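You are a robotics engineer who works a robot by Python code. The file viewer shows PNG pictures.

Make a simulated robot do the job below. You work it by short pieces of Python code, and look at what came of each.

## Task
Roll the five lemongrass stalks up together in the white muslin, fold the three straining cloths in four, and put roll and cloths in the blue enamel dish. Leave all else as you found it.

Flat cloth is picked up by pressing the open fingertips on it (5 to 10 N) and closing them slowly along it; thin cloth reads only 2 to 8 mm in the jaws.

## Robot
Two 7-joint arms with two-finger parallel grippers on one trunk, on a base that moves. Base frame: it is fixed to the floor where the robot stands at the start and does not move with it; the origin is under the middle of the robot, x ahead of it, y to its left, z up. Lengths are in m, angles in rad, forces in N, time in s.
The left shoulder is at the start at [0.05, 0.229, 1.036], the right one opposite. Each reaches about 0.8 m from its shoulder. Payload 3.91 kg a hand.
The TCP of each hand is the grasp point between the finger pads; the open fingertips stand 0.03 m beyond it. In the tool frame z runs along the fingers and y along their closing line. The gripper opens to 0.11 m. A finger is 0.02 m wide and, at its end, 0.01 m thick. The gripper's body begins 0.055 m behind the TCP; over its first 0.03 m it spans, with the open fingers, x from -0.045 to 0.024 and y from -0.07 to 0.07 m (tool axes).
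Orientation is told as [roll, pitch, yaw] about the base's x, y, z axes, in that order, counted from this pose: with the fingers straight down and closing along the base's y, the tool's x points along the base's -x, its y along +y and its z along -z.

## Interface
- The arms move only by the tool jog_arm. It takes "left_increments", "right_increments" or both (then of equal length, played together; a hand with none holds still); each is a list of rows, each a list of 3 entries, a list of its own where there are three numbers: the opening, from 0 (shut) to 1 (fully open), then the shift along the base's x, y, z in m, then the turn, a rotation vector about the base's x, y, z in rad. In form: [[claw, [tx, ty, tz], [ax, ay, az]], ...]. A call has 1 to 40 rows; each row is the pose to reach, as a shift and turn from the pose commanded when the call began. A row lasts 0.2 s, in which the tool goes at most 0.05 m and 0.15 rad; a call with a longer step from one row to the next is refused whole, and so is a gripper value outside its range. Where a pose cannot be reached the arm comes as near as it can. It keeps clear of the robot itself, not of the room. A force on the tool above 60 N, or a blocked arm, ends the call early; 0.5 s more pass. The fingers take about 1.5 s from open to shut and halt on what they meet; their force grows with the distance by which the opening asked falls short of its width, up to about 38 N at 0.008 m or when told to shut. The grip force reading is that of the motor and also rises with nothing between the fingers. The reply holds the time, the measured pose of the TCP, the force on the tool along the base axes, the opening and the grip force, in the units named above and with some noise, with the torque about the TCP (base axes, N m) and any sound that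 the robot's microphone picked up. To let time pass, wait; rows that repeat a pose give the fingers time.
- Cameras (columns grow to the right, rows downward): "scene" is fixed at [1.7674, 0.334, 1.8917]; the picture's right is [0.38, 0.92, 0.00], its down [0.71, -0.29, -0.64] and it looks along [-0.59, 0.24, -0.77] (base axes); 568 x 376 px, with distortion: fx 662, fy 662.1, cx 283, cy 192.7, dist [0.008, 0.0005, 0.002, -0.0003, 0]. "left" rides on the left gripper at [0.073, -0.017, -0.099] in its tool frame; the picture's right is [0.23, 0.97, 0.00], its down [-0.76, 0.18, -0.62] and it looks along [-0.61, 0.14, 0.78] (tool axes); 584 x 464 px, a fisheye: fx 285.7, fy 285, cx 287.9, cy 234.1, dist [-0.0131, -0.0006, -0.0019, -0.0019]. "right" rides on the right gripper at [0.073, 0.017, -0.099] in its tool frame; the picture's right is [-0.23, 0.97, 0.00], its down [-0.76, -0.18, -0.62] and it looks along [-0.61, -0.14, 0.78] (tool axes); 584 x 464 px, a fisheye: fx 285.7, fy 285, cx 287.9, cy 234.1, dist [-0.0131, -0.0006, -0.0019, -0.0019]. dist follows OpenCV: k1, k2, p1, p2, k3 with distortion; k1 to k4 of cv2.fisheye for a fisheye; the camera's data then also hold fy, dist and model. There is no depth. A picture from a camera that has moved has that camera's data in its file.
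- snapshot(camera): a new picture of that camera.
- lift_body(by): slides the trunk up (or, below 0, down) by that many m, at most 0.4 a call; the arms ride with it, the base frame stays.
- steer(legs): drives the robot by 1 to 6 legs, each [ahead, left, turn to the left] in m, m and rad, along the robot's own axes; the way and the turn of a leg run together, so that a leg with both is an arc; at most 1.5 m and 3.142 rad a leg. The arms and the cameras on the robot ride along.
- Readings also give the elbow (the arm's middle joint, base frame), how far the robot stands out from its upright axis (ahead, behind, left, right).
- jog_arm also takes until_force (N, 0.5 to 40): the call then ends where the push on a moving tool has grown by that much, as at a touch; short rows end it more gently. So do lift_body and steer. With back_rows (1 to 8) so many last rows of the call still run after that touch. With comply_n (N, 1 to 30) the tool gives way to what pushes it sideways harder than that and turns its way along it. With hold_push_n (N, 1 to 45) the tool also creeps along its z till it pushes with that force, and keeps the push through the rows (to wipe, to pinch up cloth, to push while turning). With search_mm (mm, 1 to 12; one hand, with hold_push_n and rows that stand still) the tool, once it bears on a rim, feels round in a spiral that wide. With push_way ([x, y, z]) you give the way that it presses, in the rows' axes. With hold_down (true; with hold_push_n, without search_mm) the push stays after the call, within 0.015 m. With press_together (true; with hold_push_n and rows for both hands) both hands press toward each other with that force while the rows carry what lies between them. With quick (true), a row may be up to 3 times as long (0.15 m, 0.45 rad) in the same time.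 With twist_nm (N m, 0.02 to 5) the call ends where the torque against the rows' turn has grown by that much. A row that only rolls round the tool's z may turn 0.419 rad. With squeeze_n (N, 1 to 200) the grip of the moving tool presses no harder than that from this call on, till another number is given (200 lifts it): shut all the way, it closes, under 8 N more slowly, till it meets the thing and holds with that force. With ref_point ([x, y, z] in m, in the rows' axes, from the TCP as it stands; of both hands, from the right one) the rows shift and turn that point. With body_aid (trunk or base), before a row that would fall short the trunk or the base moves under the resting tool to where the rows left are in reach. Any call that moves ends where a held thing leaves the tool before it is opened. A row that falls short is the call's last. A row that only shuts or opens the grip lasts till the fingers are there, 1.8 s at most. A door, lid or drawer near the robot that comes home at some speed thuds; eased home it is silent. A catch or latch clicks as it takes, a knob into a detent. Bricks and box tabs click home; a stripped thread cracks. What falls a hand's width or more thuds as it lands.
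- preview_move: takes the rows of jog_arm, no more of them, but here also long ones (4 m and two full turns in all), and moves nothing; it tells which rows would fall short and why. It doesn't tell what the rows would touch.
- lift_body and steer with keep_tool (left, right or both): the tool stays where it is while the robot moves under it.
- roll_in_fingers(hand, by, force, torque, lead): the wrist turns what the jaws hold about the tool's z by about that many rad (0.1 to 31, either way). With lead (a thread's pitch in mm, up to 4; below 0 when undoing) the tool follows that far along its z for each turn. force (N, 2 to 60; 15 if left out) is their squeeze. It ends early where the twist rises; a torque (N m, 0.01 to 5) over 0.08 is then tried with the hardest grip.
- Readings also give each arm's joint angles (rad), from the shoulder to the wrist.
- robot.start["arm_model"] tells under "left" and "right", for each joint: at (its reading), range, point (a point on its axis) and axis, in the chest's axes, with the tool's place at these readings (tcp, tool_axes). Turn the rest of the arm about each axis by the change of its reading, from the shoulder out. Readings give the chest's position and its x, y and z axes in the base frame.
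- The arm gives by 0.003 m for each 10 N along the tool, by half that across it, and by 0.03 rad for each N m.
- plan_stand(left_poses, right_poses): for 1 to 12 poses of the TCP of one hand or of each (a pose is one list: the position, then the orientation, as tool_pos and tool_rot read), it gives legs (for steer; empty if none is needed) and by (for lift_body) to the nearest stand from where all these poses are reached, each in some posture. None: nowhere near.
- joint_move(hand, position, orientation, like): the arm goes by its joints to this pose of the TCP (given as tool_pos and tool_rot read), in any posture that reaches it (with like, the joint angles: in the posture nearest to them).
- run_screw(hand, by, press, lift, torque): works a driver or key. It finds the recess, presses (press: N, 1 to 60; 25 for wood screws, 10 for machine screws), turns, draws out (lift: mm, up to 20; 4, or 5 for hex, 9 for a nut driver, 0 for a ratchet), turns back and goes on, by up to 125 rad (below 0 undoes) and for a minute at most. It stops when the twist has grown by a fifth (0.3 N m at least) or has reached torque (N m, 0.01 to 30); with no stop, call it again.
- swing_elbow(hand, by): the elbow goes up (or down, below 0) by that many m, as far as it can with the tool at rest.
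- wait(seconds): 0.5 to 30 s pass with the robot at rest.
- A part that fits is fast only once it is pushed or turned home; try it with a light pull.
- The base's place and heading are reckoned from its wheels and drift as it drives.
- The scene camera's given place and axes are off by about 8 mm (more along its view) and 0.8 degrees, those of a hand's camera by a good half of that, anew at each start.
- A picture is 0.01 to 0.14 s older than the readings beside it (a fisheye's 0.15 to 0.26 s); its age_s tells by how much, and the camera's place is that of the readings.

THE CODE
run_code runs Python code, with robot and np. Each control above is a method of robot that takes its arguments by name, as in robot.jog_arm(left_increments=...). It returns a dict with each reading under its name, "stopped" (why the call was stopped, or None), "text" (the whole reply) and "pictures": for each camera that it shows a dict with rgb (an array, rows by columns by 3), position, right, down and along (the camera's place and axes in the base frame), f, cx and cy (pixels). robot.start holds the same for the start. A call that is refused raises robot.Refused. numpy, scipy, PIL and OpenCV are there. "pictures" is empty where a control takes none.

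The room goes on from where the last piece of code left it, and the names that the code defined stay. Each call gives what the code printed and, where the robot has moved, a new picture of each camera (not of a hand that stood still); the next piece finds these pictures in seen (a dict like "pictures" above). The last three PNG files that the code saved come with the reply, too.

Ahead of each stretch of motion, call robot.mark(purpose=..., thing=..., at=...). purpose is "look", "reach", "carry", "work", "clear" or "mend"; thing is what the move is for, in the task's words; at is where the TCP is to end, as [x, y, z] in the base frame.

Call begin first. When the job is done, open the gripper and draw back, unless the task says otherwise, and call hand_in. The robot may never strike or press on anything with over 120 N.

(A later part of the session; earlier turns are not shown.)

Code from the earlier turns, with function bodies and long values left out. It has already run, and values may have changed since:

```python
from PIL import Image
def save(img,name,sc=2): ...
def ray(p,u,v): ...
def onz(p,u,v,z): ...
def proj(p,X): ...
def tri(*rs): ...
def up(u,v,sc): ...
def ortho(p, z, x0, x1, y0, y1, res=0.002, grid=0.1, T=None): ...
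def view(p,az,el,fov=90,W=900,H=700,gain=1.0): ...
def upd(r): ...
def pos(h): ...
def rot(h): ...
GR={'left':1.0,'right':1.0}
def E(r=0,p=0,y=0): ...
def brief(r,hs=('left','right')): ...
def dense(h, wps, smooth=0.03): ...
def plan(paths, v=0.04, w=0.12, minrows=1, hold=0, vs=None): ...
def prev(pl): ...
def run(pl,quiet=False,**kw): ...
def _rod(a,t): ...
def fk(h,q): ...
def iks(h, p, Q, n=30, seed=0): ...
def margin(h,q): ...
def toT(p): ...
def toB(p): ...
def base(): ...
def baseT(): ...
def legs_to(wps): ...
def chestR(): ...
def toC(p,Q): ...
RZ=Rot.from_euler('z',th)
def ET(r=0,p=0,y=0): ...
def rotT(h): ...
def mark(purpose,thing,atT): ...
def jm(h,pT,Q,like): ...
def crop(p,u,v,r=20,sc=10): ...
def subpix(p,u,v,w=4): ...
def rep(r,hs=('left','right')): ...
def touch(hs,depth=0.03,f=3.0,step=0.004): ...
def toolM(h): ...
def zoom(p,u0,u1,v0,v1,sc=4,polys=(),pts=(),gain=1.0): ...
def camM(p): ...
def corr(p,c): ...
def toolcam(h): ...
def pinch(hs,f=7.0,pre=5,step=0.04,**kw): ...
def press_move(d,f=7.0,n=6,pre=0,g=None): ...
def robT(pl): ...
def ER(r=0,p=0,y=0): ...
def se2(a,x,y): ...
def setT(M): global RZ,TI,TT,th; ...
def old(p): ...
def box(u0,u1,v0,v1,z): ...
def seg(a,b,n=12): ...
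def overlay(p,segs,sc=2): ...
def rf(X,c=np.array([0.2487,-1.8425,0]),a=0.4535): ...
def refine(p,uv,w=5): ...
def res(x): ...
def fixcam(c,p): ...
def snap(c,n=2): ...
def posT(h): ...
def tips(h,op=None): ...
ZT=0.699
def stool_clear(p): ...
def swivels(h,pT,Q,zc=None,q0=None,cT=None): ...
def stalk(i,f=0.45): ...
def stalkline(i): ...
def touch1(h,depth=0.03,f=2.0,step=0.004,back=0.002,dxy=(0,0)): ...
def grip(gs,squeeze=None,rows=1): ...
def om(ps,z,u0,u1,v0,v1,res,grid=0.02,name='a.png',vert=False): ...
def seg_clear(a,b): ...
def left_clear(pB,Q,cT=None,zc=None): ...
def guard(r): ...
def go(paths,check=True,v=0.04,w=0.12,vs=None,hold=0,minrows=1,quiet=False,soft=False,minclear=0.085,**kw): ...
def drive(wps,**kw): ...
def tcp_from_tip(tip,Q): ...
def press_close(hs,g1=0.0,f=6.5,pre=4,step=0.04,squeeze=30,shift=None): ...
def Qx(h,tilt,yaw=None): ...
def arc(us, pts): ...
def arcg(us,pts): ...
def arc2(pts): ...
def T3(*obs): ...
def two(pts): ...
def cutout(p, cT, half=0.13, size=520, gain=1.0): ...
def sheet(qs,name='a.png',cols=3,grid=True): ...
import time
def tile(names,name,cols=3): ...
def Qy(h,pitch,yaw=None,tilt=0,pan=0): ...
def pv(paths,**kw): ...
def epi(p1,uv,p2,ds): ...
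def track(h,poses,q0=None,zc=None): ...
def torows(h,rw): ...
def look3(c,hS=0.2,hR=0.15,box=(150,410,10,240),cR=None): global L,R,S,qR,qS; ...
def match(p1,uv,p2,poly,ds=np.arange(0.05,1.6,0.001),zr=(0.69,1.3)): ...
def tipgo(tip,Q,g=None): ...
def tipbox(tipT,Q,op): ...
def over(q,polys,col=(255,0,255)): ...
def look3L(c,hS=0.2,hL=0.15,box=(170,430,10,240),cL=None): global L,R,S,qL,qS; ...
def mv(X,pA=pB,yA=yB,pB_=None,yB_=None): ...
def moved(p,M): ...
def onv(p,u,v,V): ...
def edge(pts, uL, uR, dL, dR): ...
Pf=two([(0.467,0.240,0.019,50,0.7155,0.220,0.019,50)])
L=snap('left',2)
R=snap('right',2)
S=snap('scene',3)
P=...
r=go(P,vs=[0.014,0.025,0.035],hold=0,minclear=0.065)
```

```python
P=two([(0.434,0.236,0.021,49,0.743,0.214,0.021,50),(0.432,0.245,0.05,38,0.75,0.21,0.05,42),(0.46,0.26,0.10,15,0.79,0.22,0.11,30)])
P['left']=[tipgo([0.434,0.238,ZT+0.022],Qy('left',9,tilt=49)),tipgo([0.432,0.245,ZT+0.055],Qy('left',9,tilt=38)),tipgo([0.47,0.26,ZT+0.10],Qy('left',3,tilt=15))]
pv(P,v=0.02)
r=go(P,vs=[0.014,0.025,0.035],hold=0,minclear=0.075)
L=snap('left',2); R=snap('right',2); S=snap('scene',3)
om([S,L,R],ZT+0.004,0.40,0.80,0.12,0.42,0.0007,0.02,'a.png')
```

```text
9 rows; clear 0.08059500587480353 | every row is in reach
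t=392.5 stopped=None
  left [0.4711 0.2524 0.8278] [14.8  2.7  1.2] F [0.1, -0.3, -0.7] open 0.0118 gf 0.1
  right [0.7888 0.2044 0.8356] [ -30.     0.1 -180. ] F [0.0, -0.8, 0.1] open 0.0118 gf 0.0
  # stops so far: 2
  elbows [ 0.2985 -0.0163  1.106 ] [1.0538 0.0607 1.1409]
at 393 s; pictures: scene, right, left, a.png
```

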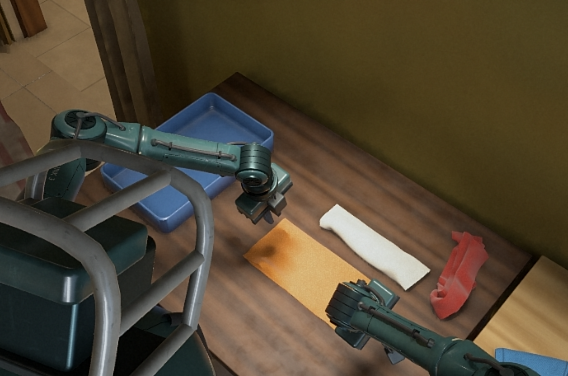

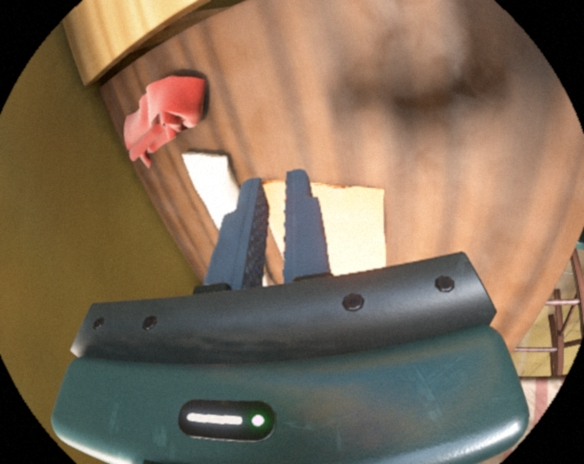

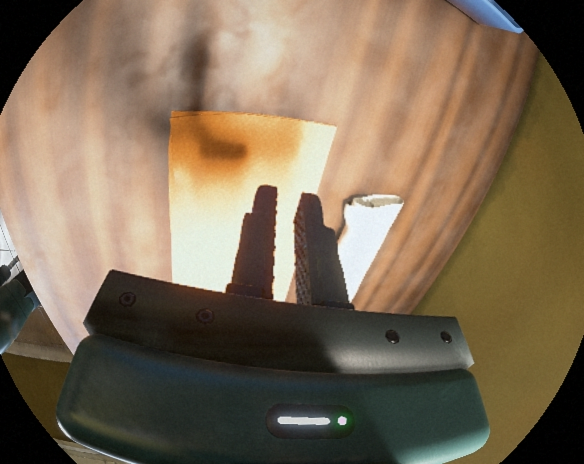

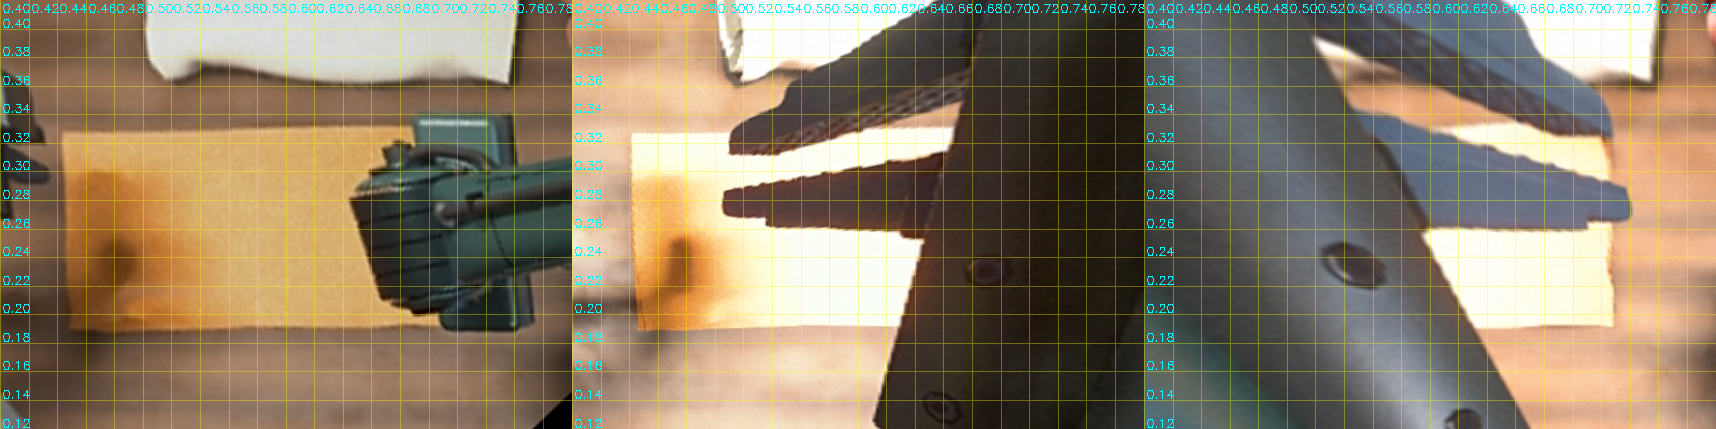

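```python
Q2=Qy('left',5,90)
mark('reach','straining cloth (orange): short side',[0.713,0.262,0.733])
P={'left':[tipgo([0.60,0.26,ZT+0.11],Qy('left',4,50,tilt=6),0.25),tipgo([0.70,0.262,ZT+0.06],Q2,0.33),tipgo([0.711,0.262,ZT+0.035],Q2,0.33)],
   'right':[tipgo([0.85,0.25,ZT+0.14],Qx('right',32),0.3),tipgo([0.90,0.28,ZT+0.15],Qx('right',35),0.4),tipgo([0.90,0.28,ZT+0.15],Qx('right',35),0.4)]}
pv(P,v=0.035,w=0.13)
r=go(P,v=0.035,w=0.13,hold=1)
L=snap('left',3); R=snap('right',3); S=snap('scene',3)
om([L],ZT+0.004,0.62,0.80,0.16,0.36,0.00025,0.01,'a.png')
```

```text
14 rows; clear 0.13491080131518807 | every row is in reach
t=395.7 stopped=None
  left [0.7143 0.2613 0.7645] [ 5.2  0.2 89.6] F [-0.2, 0.0, -1.1] open 0.035 gf 0.2
  right [0.9007 0.2631 0.8733] [-35.   -0.2 179.7] F [0.2, -0.3, 0.3] open 0.0437 gf 0.0
  # stops so far: 2
  elbows [0.5453 0.0433 1.0429] [1.1349 0.0247 1.175 ]
at 396 s; pictures: scene, right, left, a.png
```

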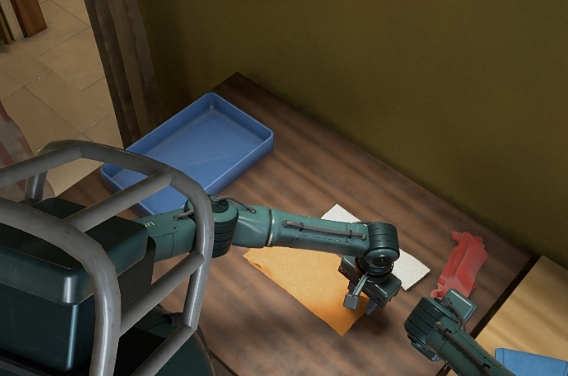

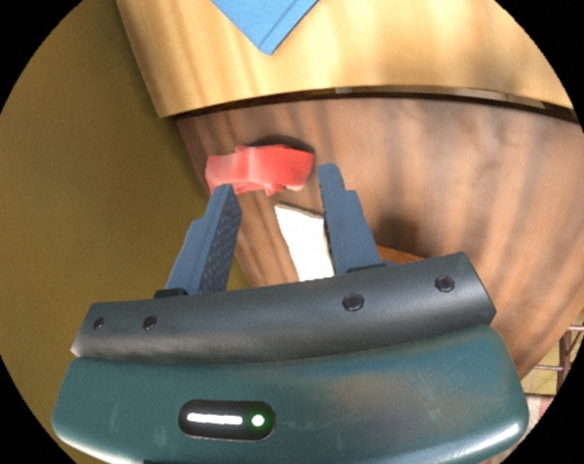

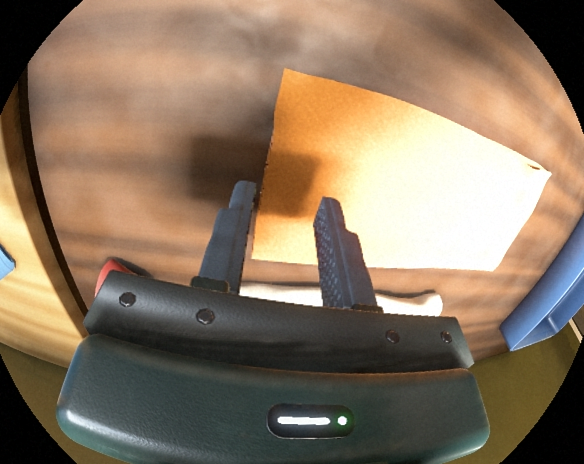

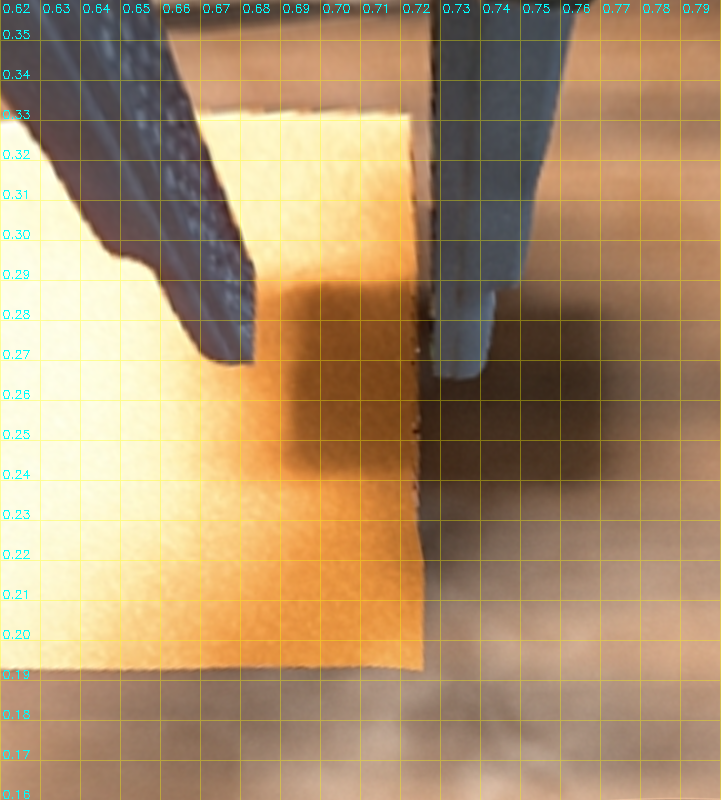

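```python
def sweep_close(h,dirT,g0,gmid=0.06,f=6.0,pre=3,n=6,squeeze=38):
    # closes with the finger on the far side of dirT standing still
    d=RZ.apply([dirT[0],dirT[1],0])*(g0-gmid)*0.11/2
    rows=[[g0,[0,0,0],[0,0,0]]]*pre+[[g0+(gmid-g0)*(i+1)/n,[float(z) for z in d*(i+1)/n],[0,0,0]] for i in range(n)]+[[0.0,[float(z) for z in d],[0,0,0]]]
    r=upd(robot.jog_arm(**{h+'_increments':rows},hold_push_n=f,squeeze_n=squeeze)); GR[h]=0.0; rep(r,[h]); return r
r=go({'left':[tipgo([0.7102,0.2625,ZT+0.0075],Q2,0.33)]},v=0.012)
r=sweep_close('left',(-1,0),0.33)
L=snap('left',3)
Image.fromarray(zoom(L,170,430,60,320,4,gain=1.2)).save('a.png')
```

```text
t=396.8 stopped=None
  left [0.7119 0.2624 0.7356] [ 4.9 -0.1 90.1] F [0.0, 0.0, -0.6] open 0.035 gf 0.0
  # stops so far: 2
  elbows [0.5614 0.0354 1.0321] [1.1349 0.0247 1.175 ]
t=399.2 stopped=None
  left [0.698  0.2635 0.7342] [ 4.8 -0.3 90.4] F [0.2, -0.9, 7.4] open 0.0028 gf 37.8
  # stops so far: 2
at 399 s; pictures: scene, left, a.png
```

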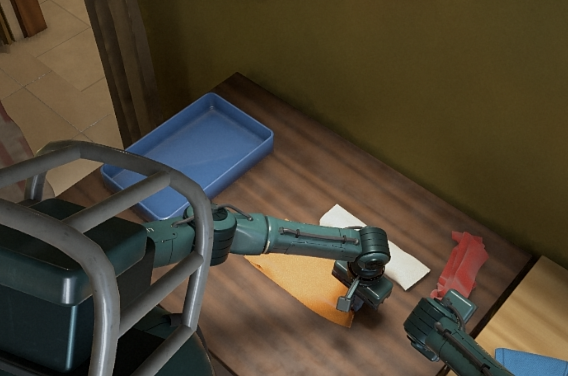

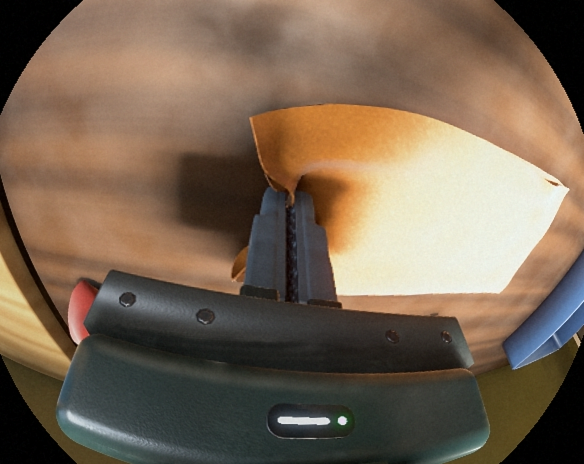

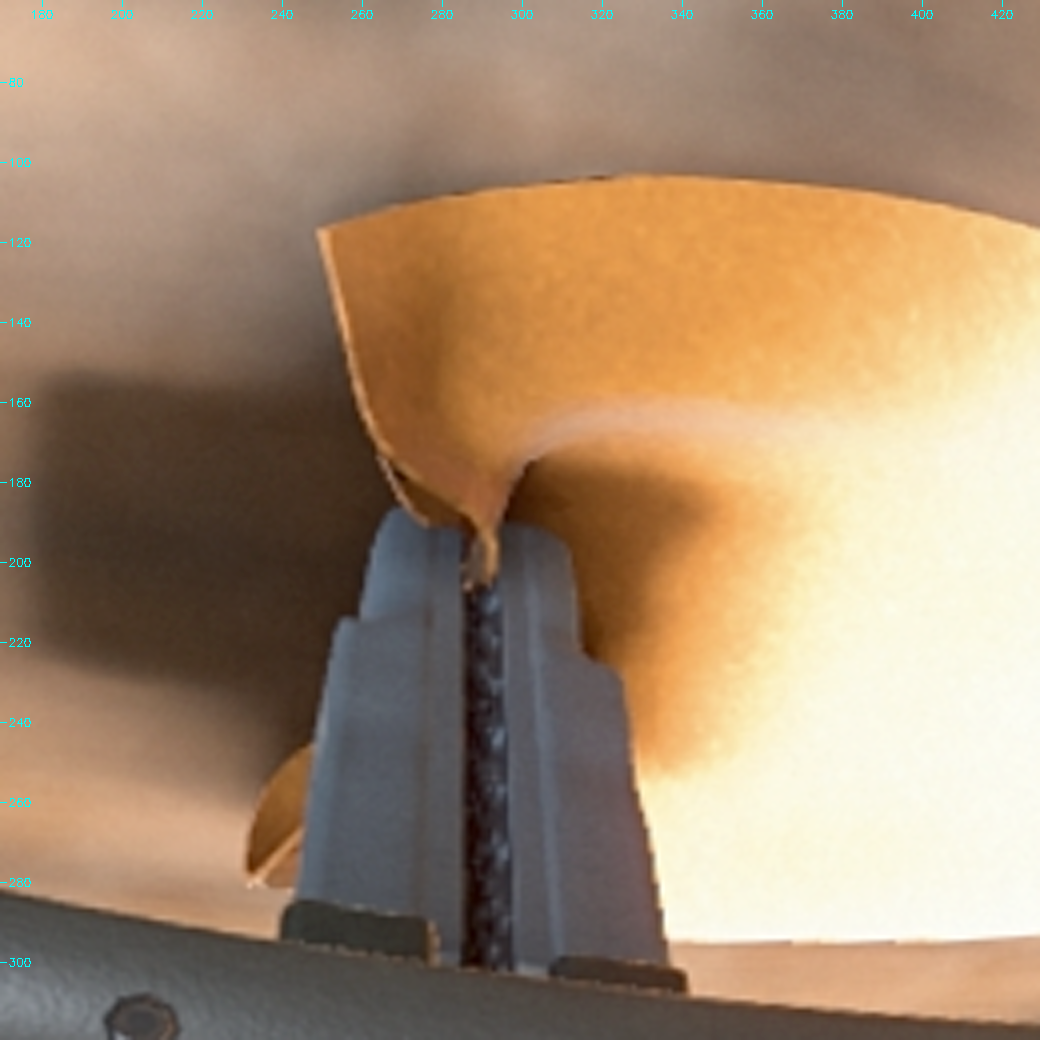

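```python
mark('work','straining cloth (orange): second fold',[0.47,0.262,0.74])
r=go({'left':[tipgo([0.692,0.2625,ZT+0.025],Qy('left',4,90)),tipgo([0.676,0.2625,ZT+0.055],Qy('left',0,90))]},v=0.012)
L=snap('left',3); S=snap('scene',4); R=snap('right',3)
Image.fromarray(zoom(L,170,480,40,320,3,gain=1.1)).save('a.png')
sheet([cutout(S,[0.62,0.26,ZT+0.02],0.17,700,1.1)],'b.png',1)
```

```text
t=400.8 stopped=None
  left [0.675  0.262  0.7807] [ 0.2  0.1 90.1] F [0.1, -0.4, -0.7] open 0.0028 gf 38.1
  # stops so far: 2
  elbows [0.4804 0.0442 1.0409] [1.1349 0.0247 1.175 ]
at 401 s; pictures: scene, left, a.png, b.png
```

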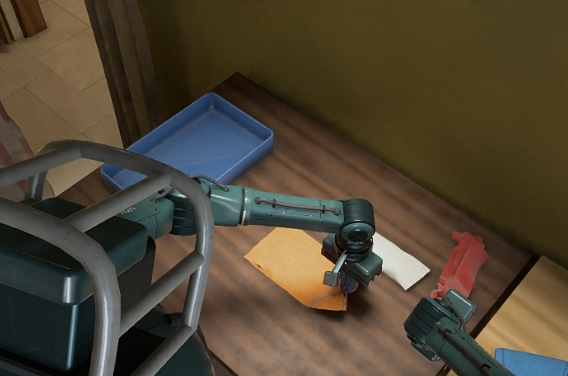

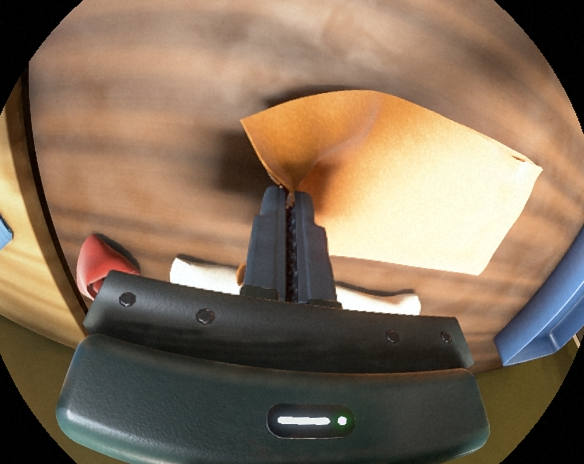

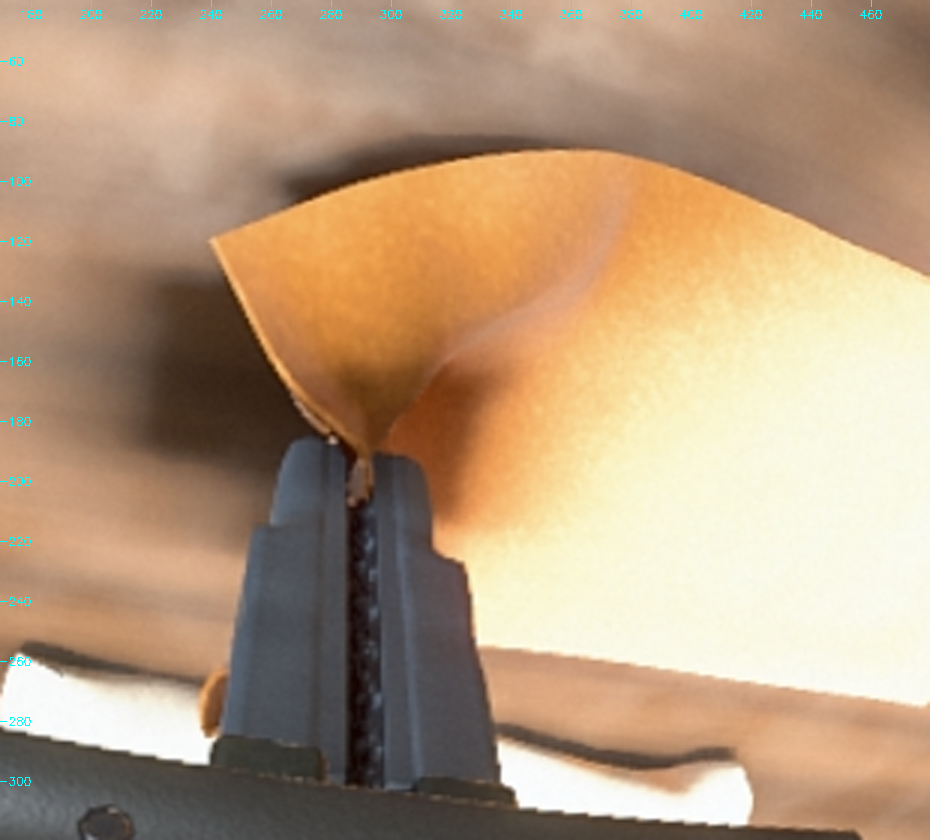

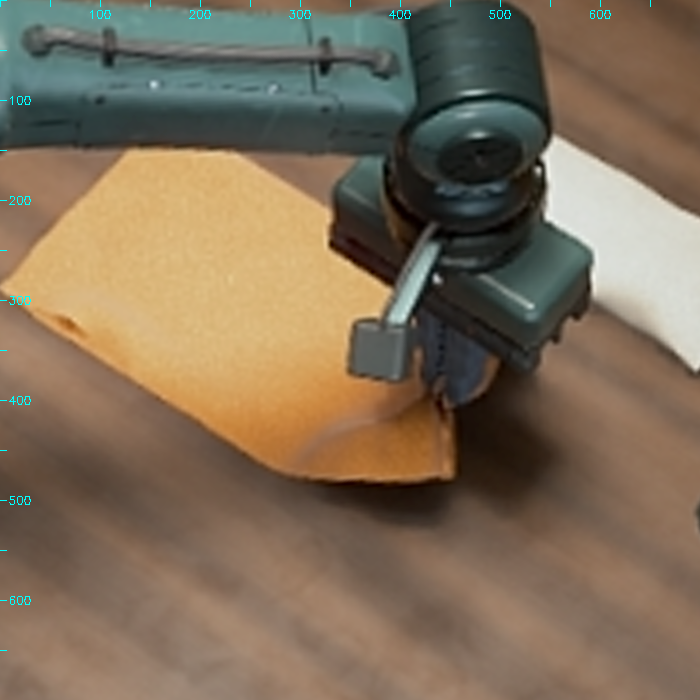

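```python
P={'left':[tipgo([u,0.2615,ZT+z],Qy('left',p,90)) for u,z,p in ((0.632,0.088,-6),(0.58,0.098,-16),(0.53,0.078,-28),(0.498,0.048,-38),(0.482,0.026,-42))]}
pv(P,v=0.022)
r=go(P,v=0.022,hold=1)
L=snap('left',3); S=snap('scene',4)
Image.fromarray(zoom(L,100,480,20,320,3,gain=0.9)).save('a.png')
om([S],ZT+0.005,0.40,0.66,0.15,0.38,0.0003,0.02,'b.png')
```

```text
13 rows; clear 0.15864330382082525 | every row is in reach
t=404.0 stopped=None
  left [0.4617 0.2613 0.7466] [-42.    0.   89.7] F [0.7, -0.6, -0.6] open 0.0025 gf 38.6
  # stops so far: 2
  elbows [ 0.3687 -0.0124  1.0059] [1.1349 0.0247 1.175 ]
at 404 s; pictures: scene, left, a.png, b.png
```

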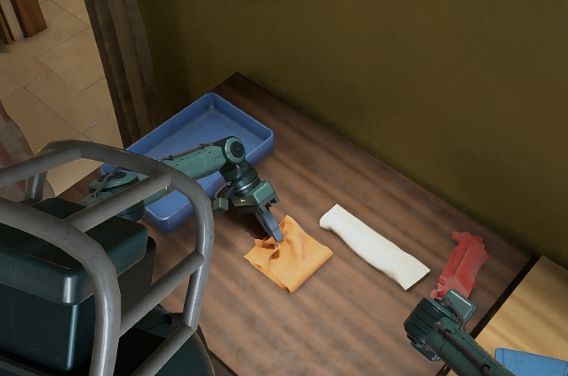

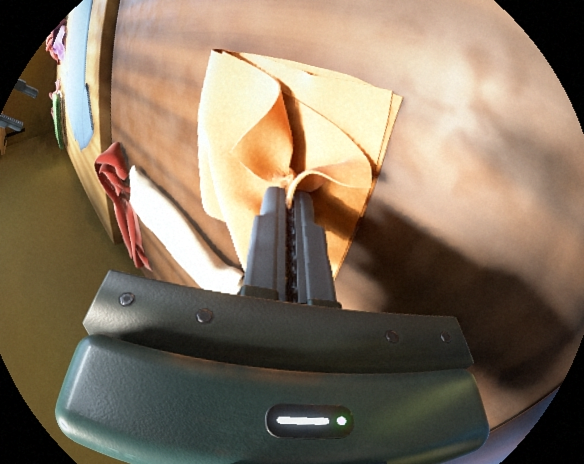

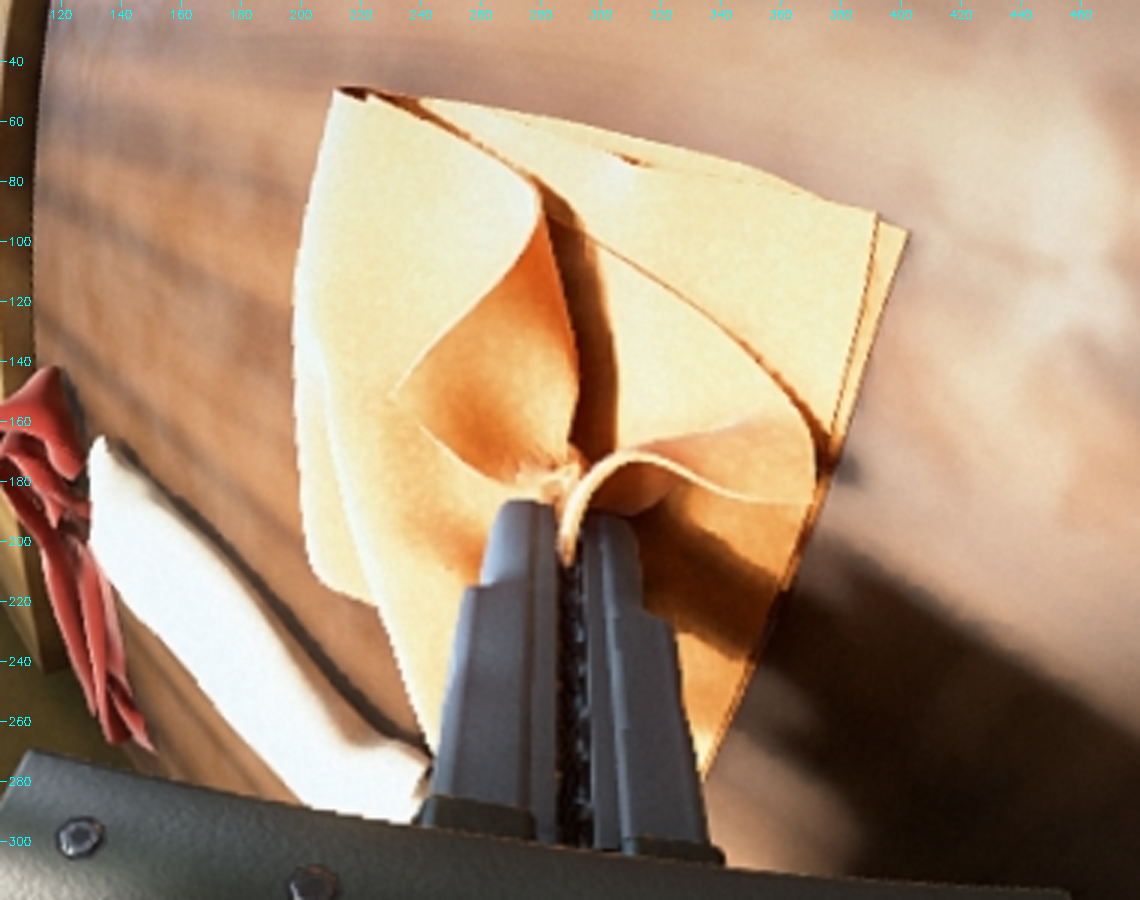

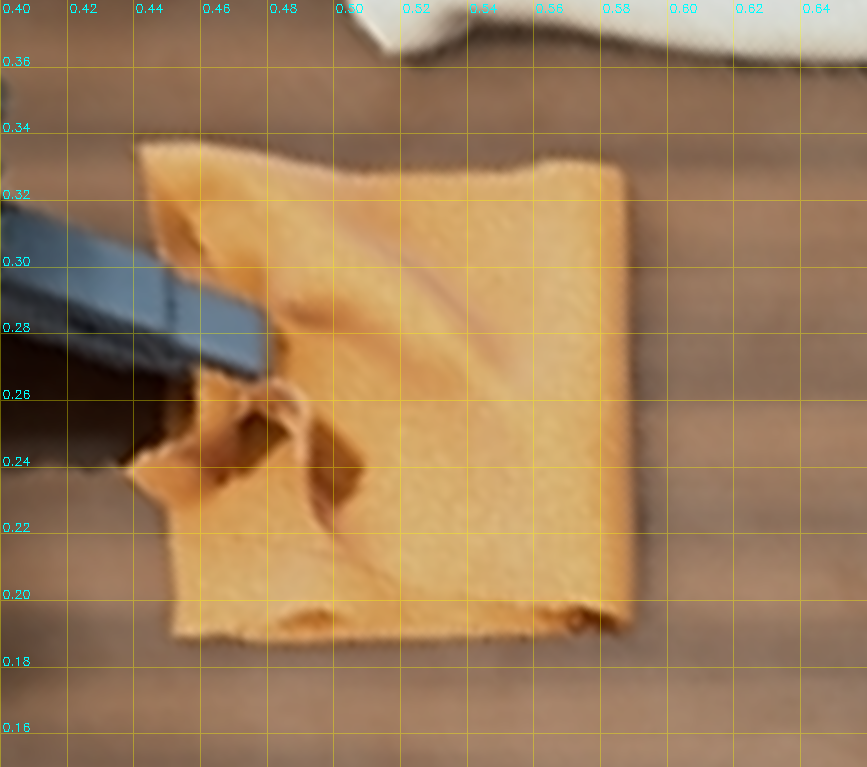

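```python
mark('clear','straining cloth (orange)',[0.42,0.262,0.79])
Qe=Qy('left',-42,90)
r=go({'left':[tipgo([0.479,0.2615,ZT+0.026],Qe,0.16),tipgo([0.455,0.2615,ZT+0.030],Qe,0.16),tipgo([0.43,0.2615,ZT+0.045],Qy('left',-36,90),0.16),tipgo([0.435,0.25,ZT+0.075],Qy('left',-20,90),0.16)]},vs=[0.001,0.012,0.018,0.025],hold=1)
time.sleep(1)
L=snap('left',3); S=snap('scene',4)
Image.fromarray(zoom(L,100,480,20,320,3,gain=0.8)).save('a.png')
om([S],ZT+0.005,0.40,0.66,0.15,0.38,0.0003,0.02,'b.png')
```

```text
t=406.6 stopped=None
  left [0.4243 0.25   0.8023] [-20.2   0.   90.3] F [0.2, -0.5, -0.5] open 0.0179 gf 0.1
  # stops so far: 2
  elbows [ 0.3015 -0.0374  1.0502] [1.1337 0.0251 1.1759]
at 407 s; pictures: scene, left, a.png, b.png
```

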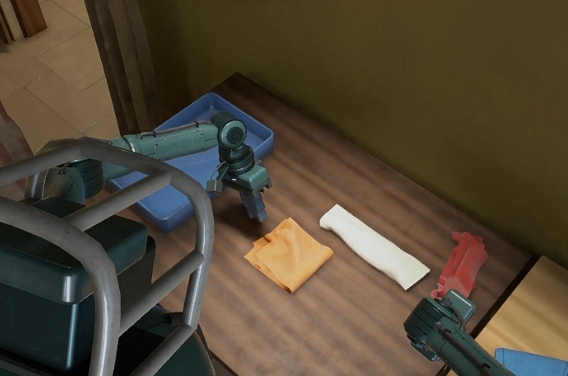

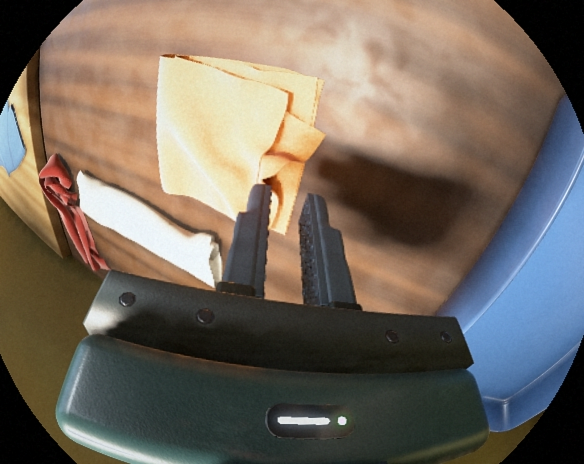

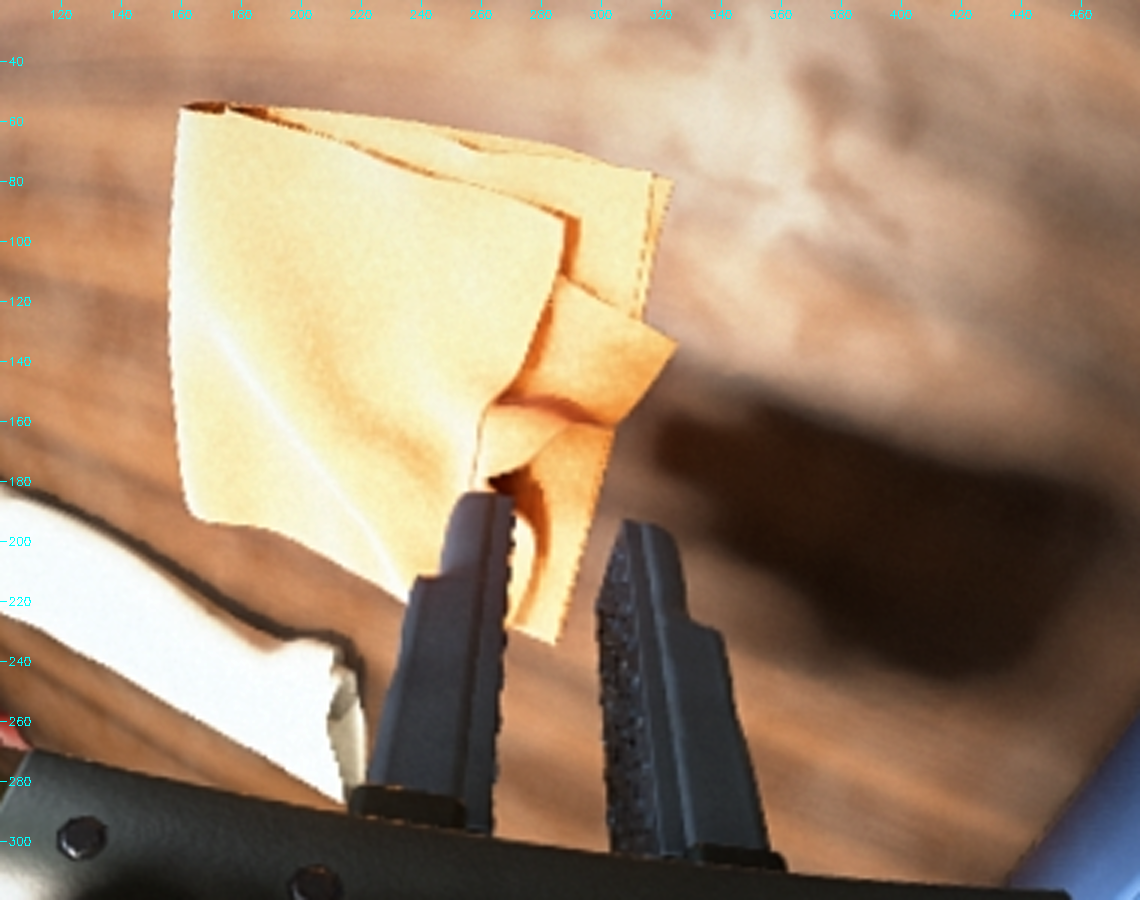

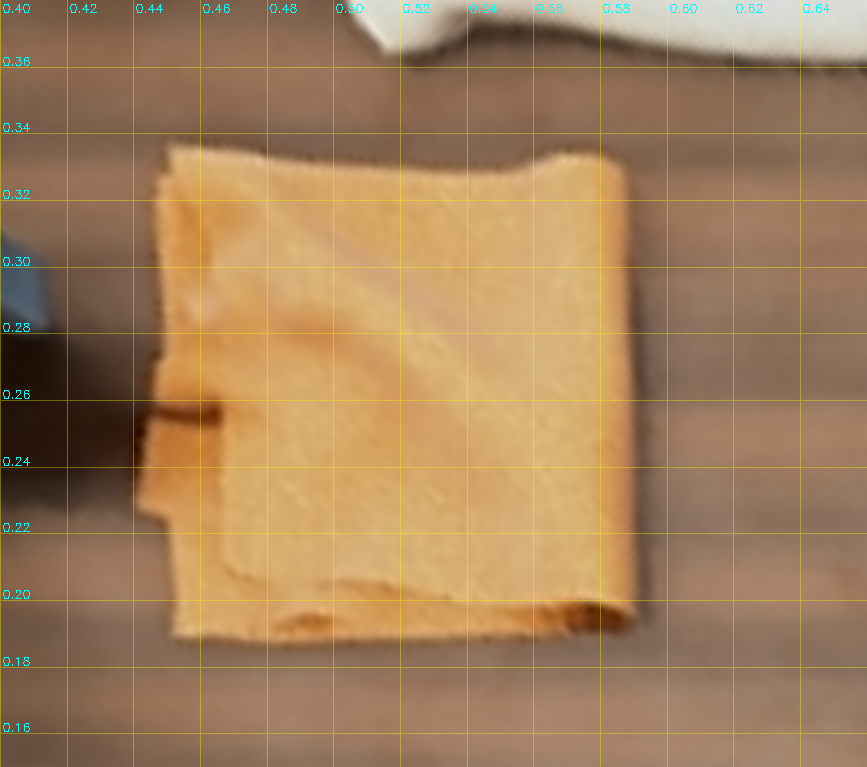

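```python
mark('mend','straining cloth (orange): smooth the pleat',[0.456,0.255,0.737])
r=go({'left':[tipgo([0.445,0.255,ZT+0.07],Qy('left',-8,45),0.3),tipgo([0.452,0.257,ZT+0.05],Qx('left',0),0.38)]},w=0.14,hold=1)
Lo=L
L=snap('left',4); S=snap('scene',4)
Image.fromarray(zoom(L,150,430,70,300,4,gain=0.8)).save('a.png')
om([Lo,L],ZT+0.007,0.42,0.52,0.17,0.35,0.0002,0.01,'b.png')
```

```text
t=409.6 stopped=None
  left [0.4522 0.2569 0.7795] [ 0.1 -0.1 -0.4] F [0.1, -0.3, -0.8] open 0.0409 gf 0.0
  # stops so far: 2
  elbows [ 0.3349 -0.007   1.0549] [1.1337 0.0251 1.1759]
at 410 s; pictures: scene, left, a.png, b.png
```

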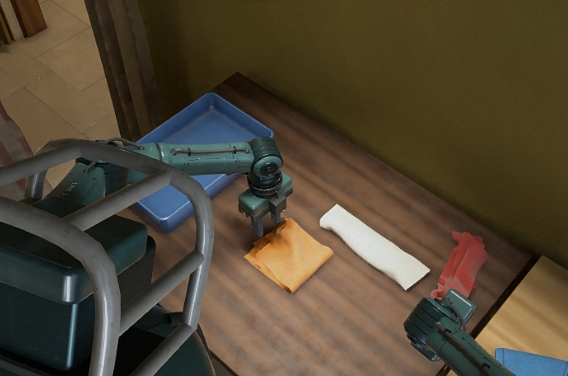

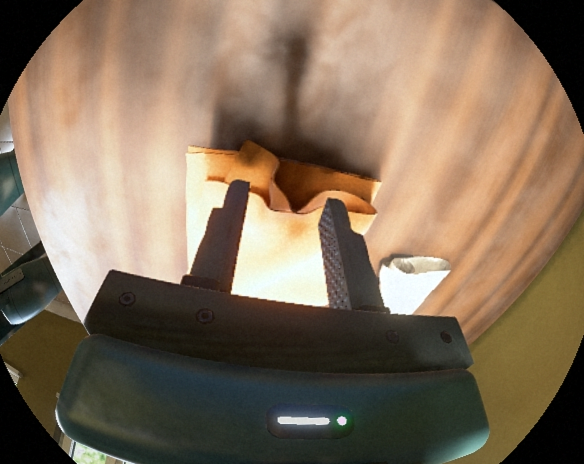

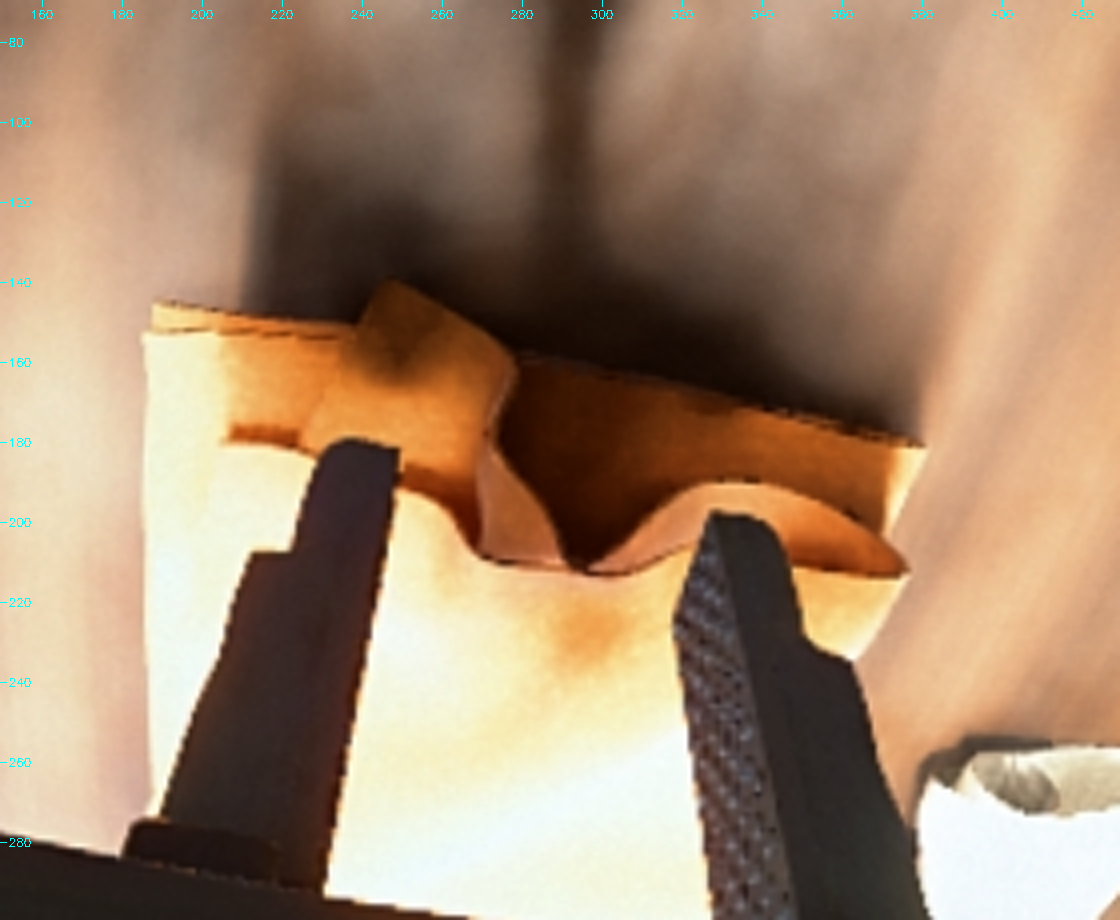

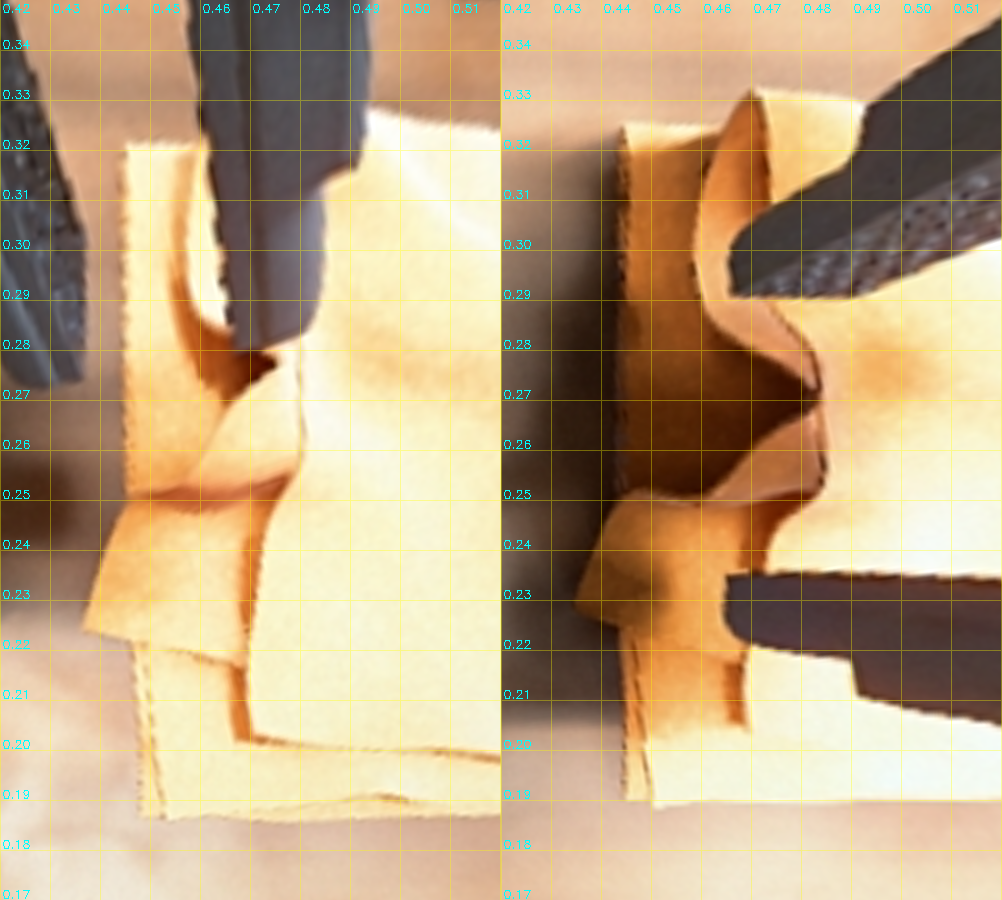

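```python
Qv=Qx('left',0)
r=go({'left':[tipgo([0.457,0.268,ZT+0.03],Qv,0.5),tipgo([0.457,0.268,ZT+0.011],Qv,0.5)]},vs=[0.015,0.01])
def spread(h,dirT,g1,f=2.5,pre=3,n=6):
    g0=GR[h]; d=RZ.apply([dirT[0],dirT[1],0])*(g1-g0)*0.11/2
    rows=[[g0,[0,0,0],[0,0,0]]]*pre+[[g0+(g1-g0)*(i+1)/n,[float(z) for z in d*(i+1)/n],[0,0,0]] for i in range(n)]
    r=upd(robot.jog_arm(**{h+'_increments':rows},hold_push_n=f)); GR[h]=g1; rep(r,[h]); return r
r=spread('left',(0,-1),0.78)
L=snap('left',4); S=snap('scene',4)
Image.fromarray(zoom(L,130,450,90,310,4,gain=0.9)).save('a.png')
```

```text
t=411.1 stopped=None
  left [0.4576 0.2682 0.74  ] [-0.1 -0.1  0. ] F [-0.1, -0.3, -0.8] open 0.0529 gf 0.0
  # stops so far: 2
  elbows [0.3636 0.0032 1.036 ] [1.1337 0.0251 1.1759]
t=413.3 stopped=None
  left [0.458  0.2531 0.7378] [0.4 0.  0.1] F [-0.3, 0.6, 1.7] open 0.0857 gf 0.0
  # stops so far: 2
at 413 s; pictures: scene, left, a.png
```

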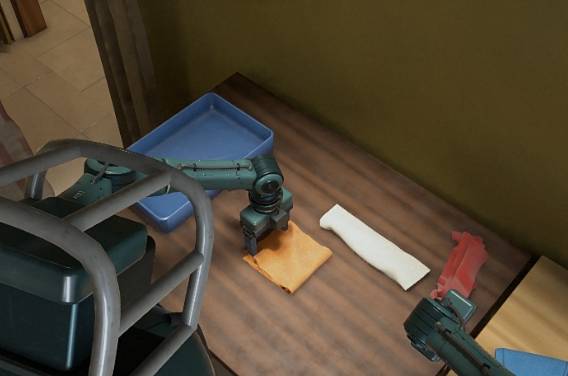

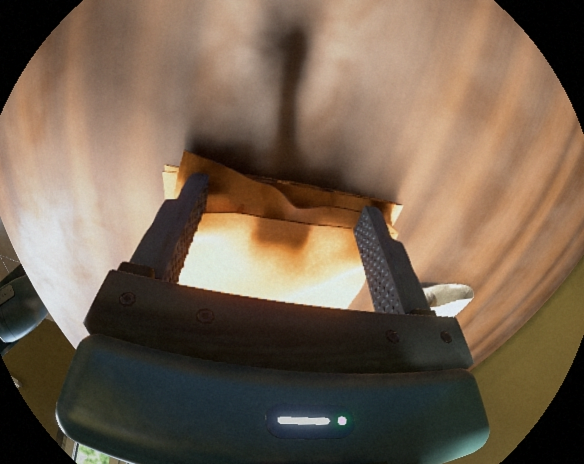

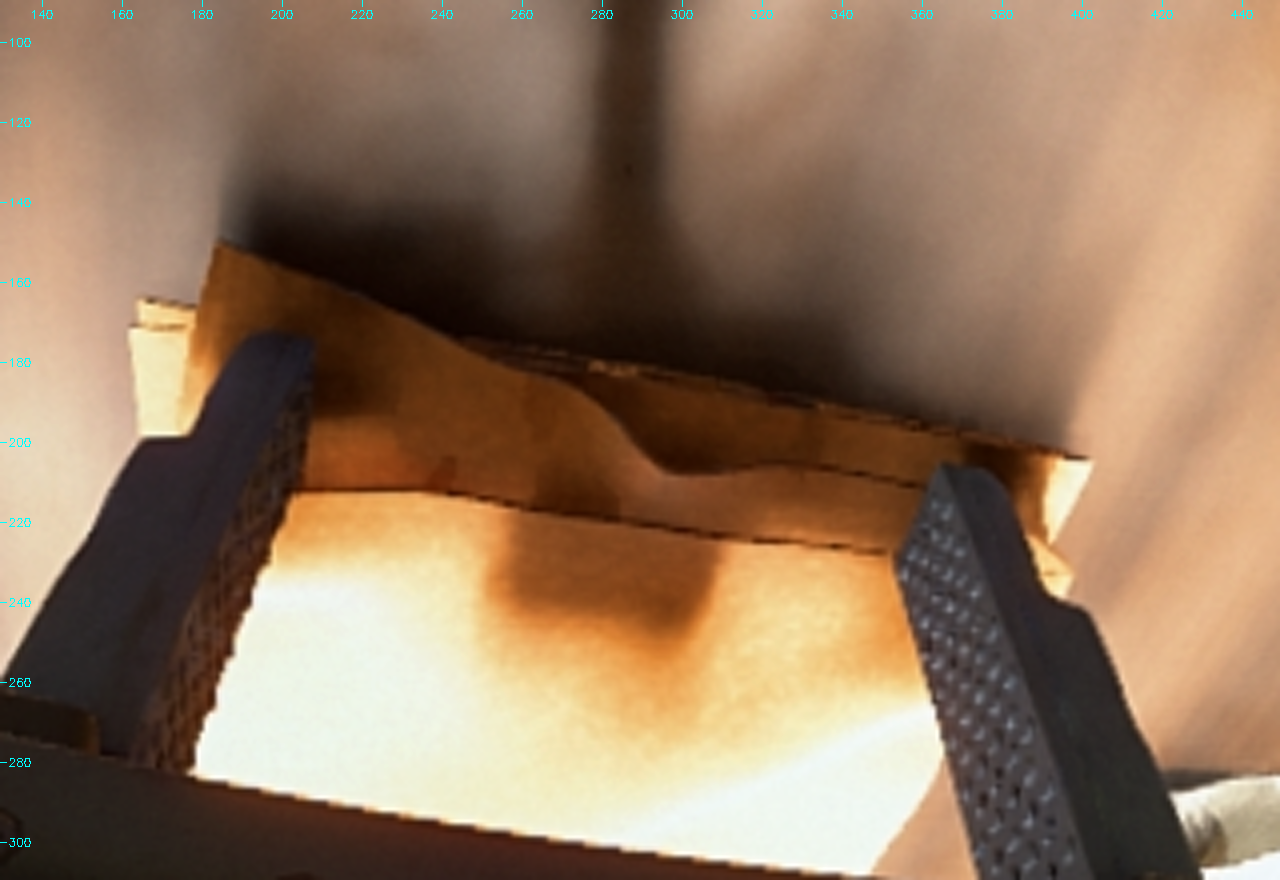

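```python
mark('reach','straining cloth (red)',[0.828,0.37,0.735])
Qr=Qx('right',38,270)
P={'left':[tipgo([0.457,0.254,ZT+0.04],Qv,0.78),tipgo([0.47,0.25,ZT+0.11],Qv,0.55),tipgo([0.50,0.245,ZT+0.14],Qv,0.33)],
   'right':[tipgo([0.895,0.285,ZT+0.148],Qx('right',35,190),0.43),tipgo([0.86,0.31,ZT+0.12],Qx('right',36,235),0.55),tipgo([0.832,0.335,ZT+0.085],Qr,0.68)]}
pv(P,w=0.14)
r=go(P,w=0.14,hold=1)
L=snap('left',3); R=snap('right',5); S=snap('scene',6)
om([S,L],ZT+0.006,0.40,0.64,0.15,0.38,0.0004,0.02,'a.png')
qS=cutout(S,[0.81,0.46,ZT+0.015],0.14,800,1.3); qR=cutout(R,[0.81,0.44,ZT+0.015],0.13,800,1.0)
sheet([qS,qR],'b.png',2)
```

```text
13 rows; clear 0.15610706806999614 | every row is in reach
t=416.3 stopped=None
  left [0.499  0.245  0.8682] [-0.4  0.1  0.2] F [0.1, -0.1, -1.0] open 0.0364 gf 0.2
  right [0.8317 0.3173 0.8078] [  0.3  37.8 -89.6] F [-0.1, -0.6, 0.4] open 0.0731 gf 0.0
  # stops so far: 2
  elbows [0.3276 0.0005 1.0821] [1.0366 0.0648 1.136 ]
at 416 s; pictures: scene, right, left, a.png, b.png
```

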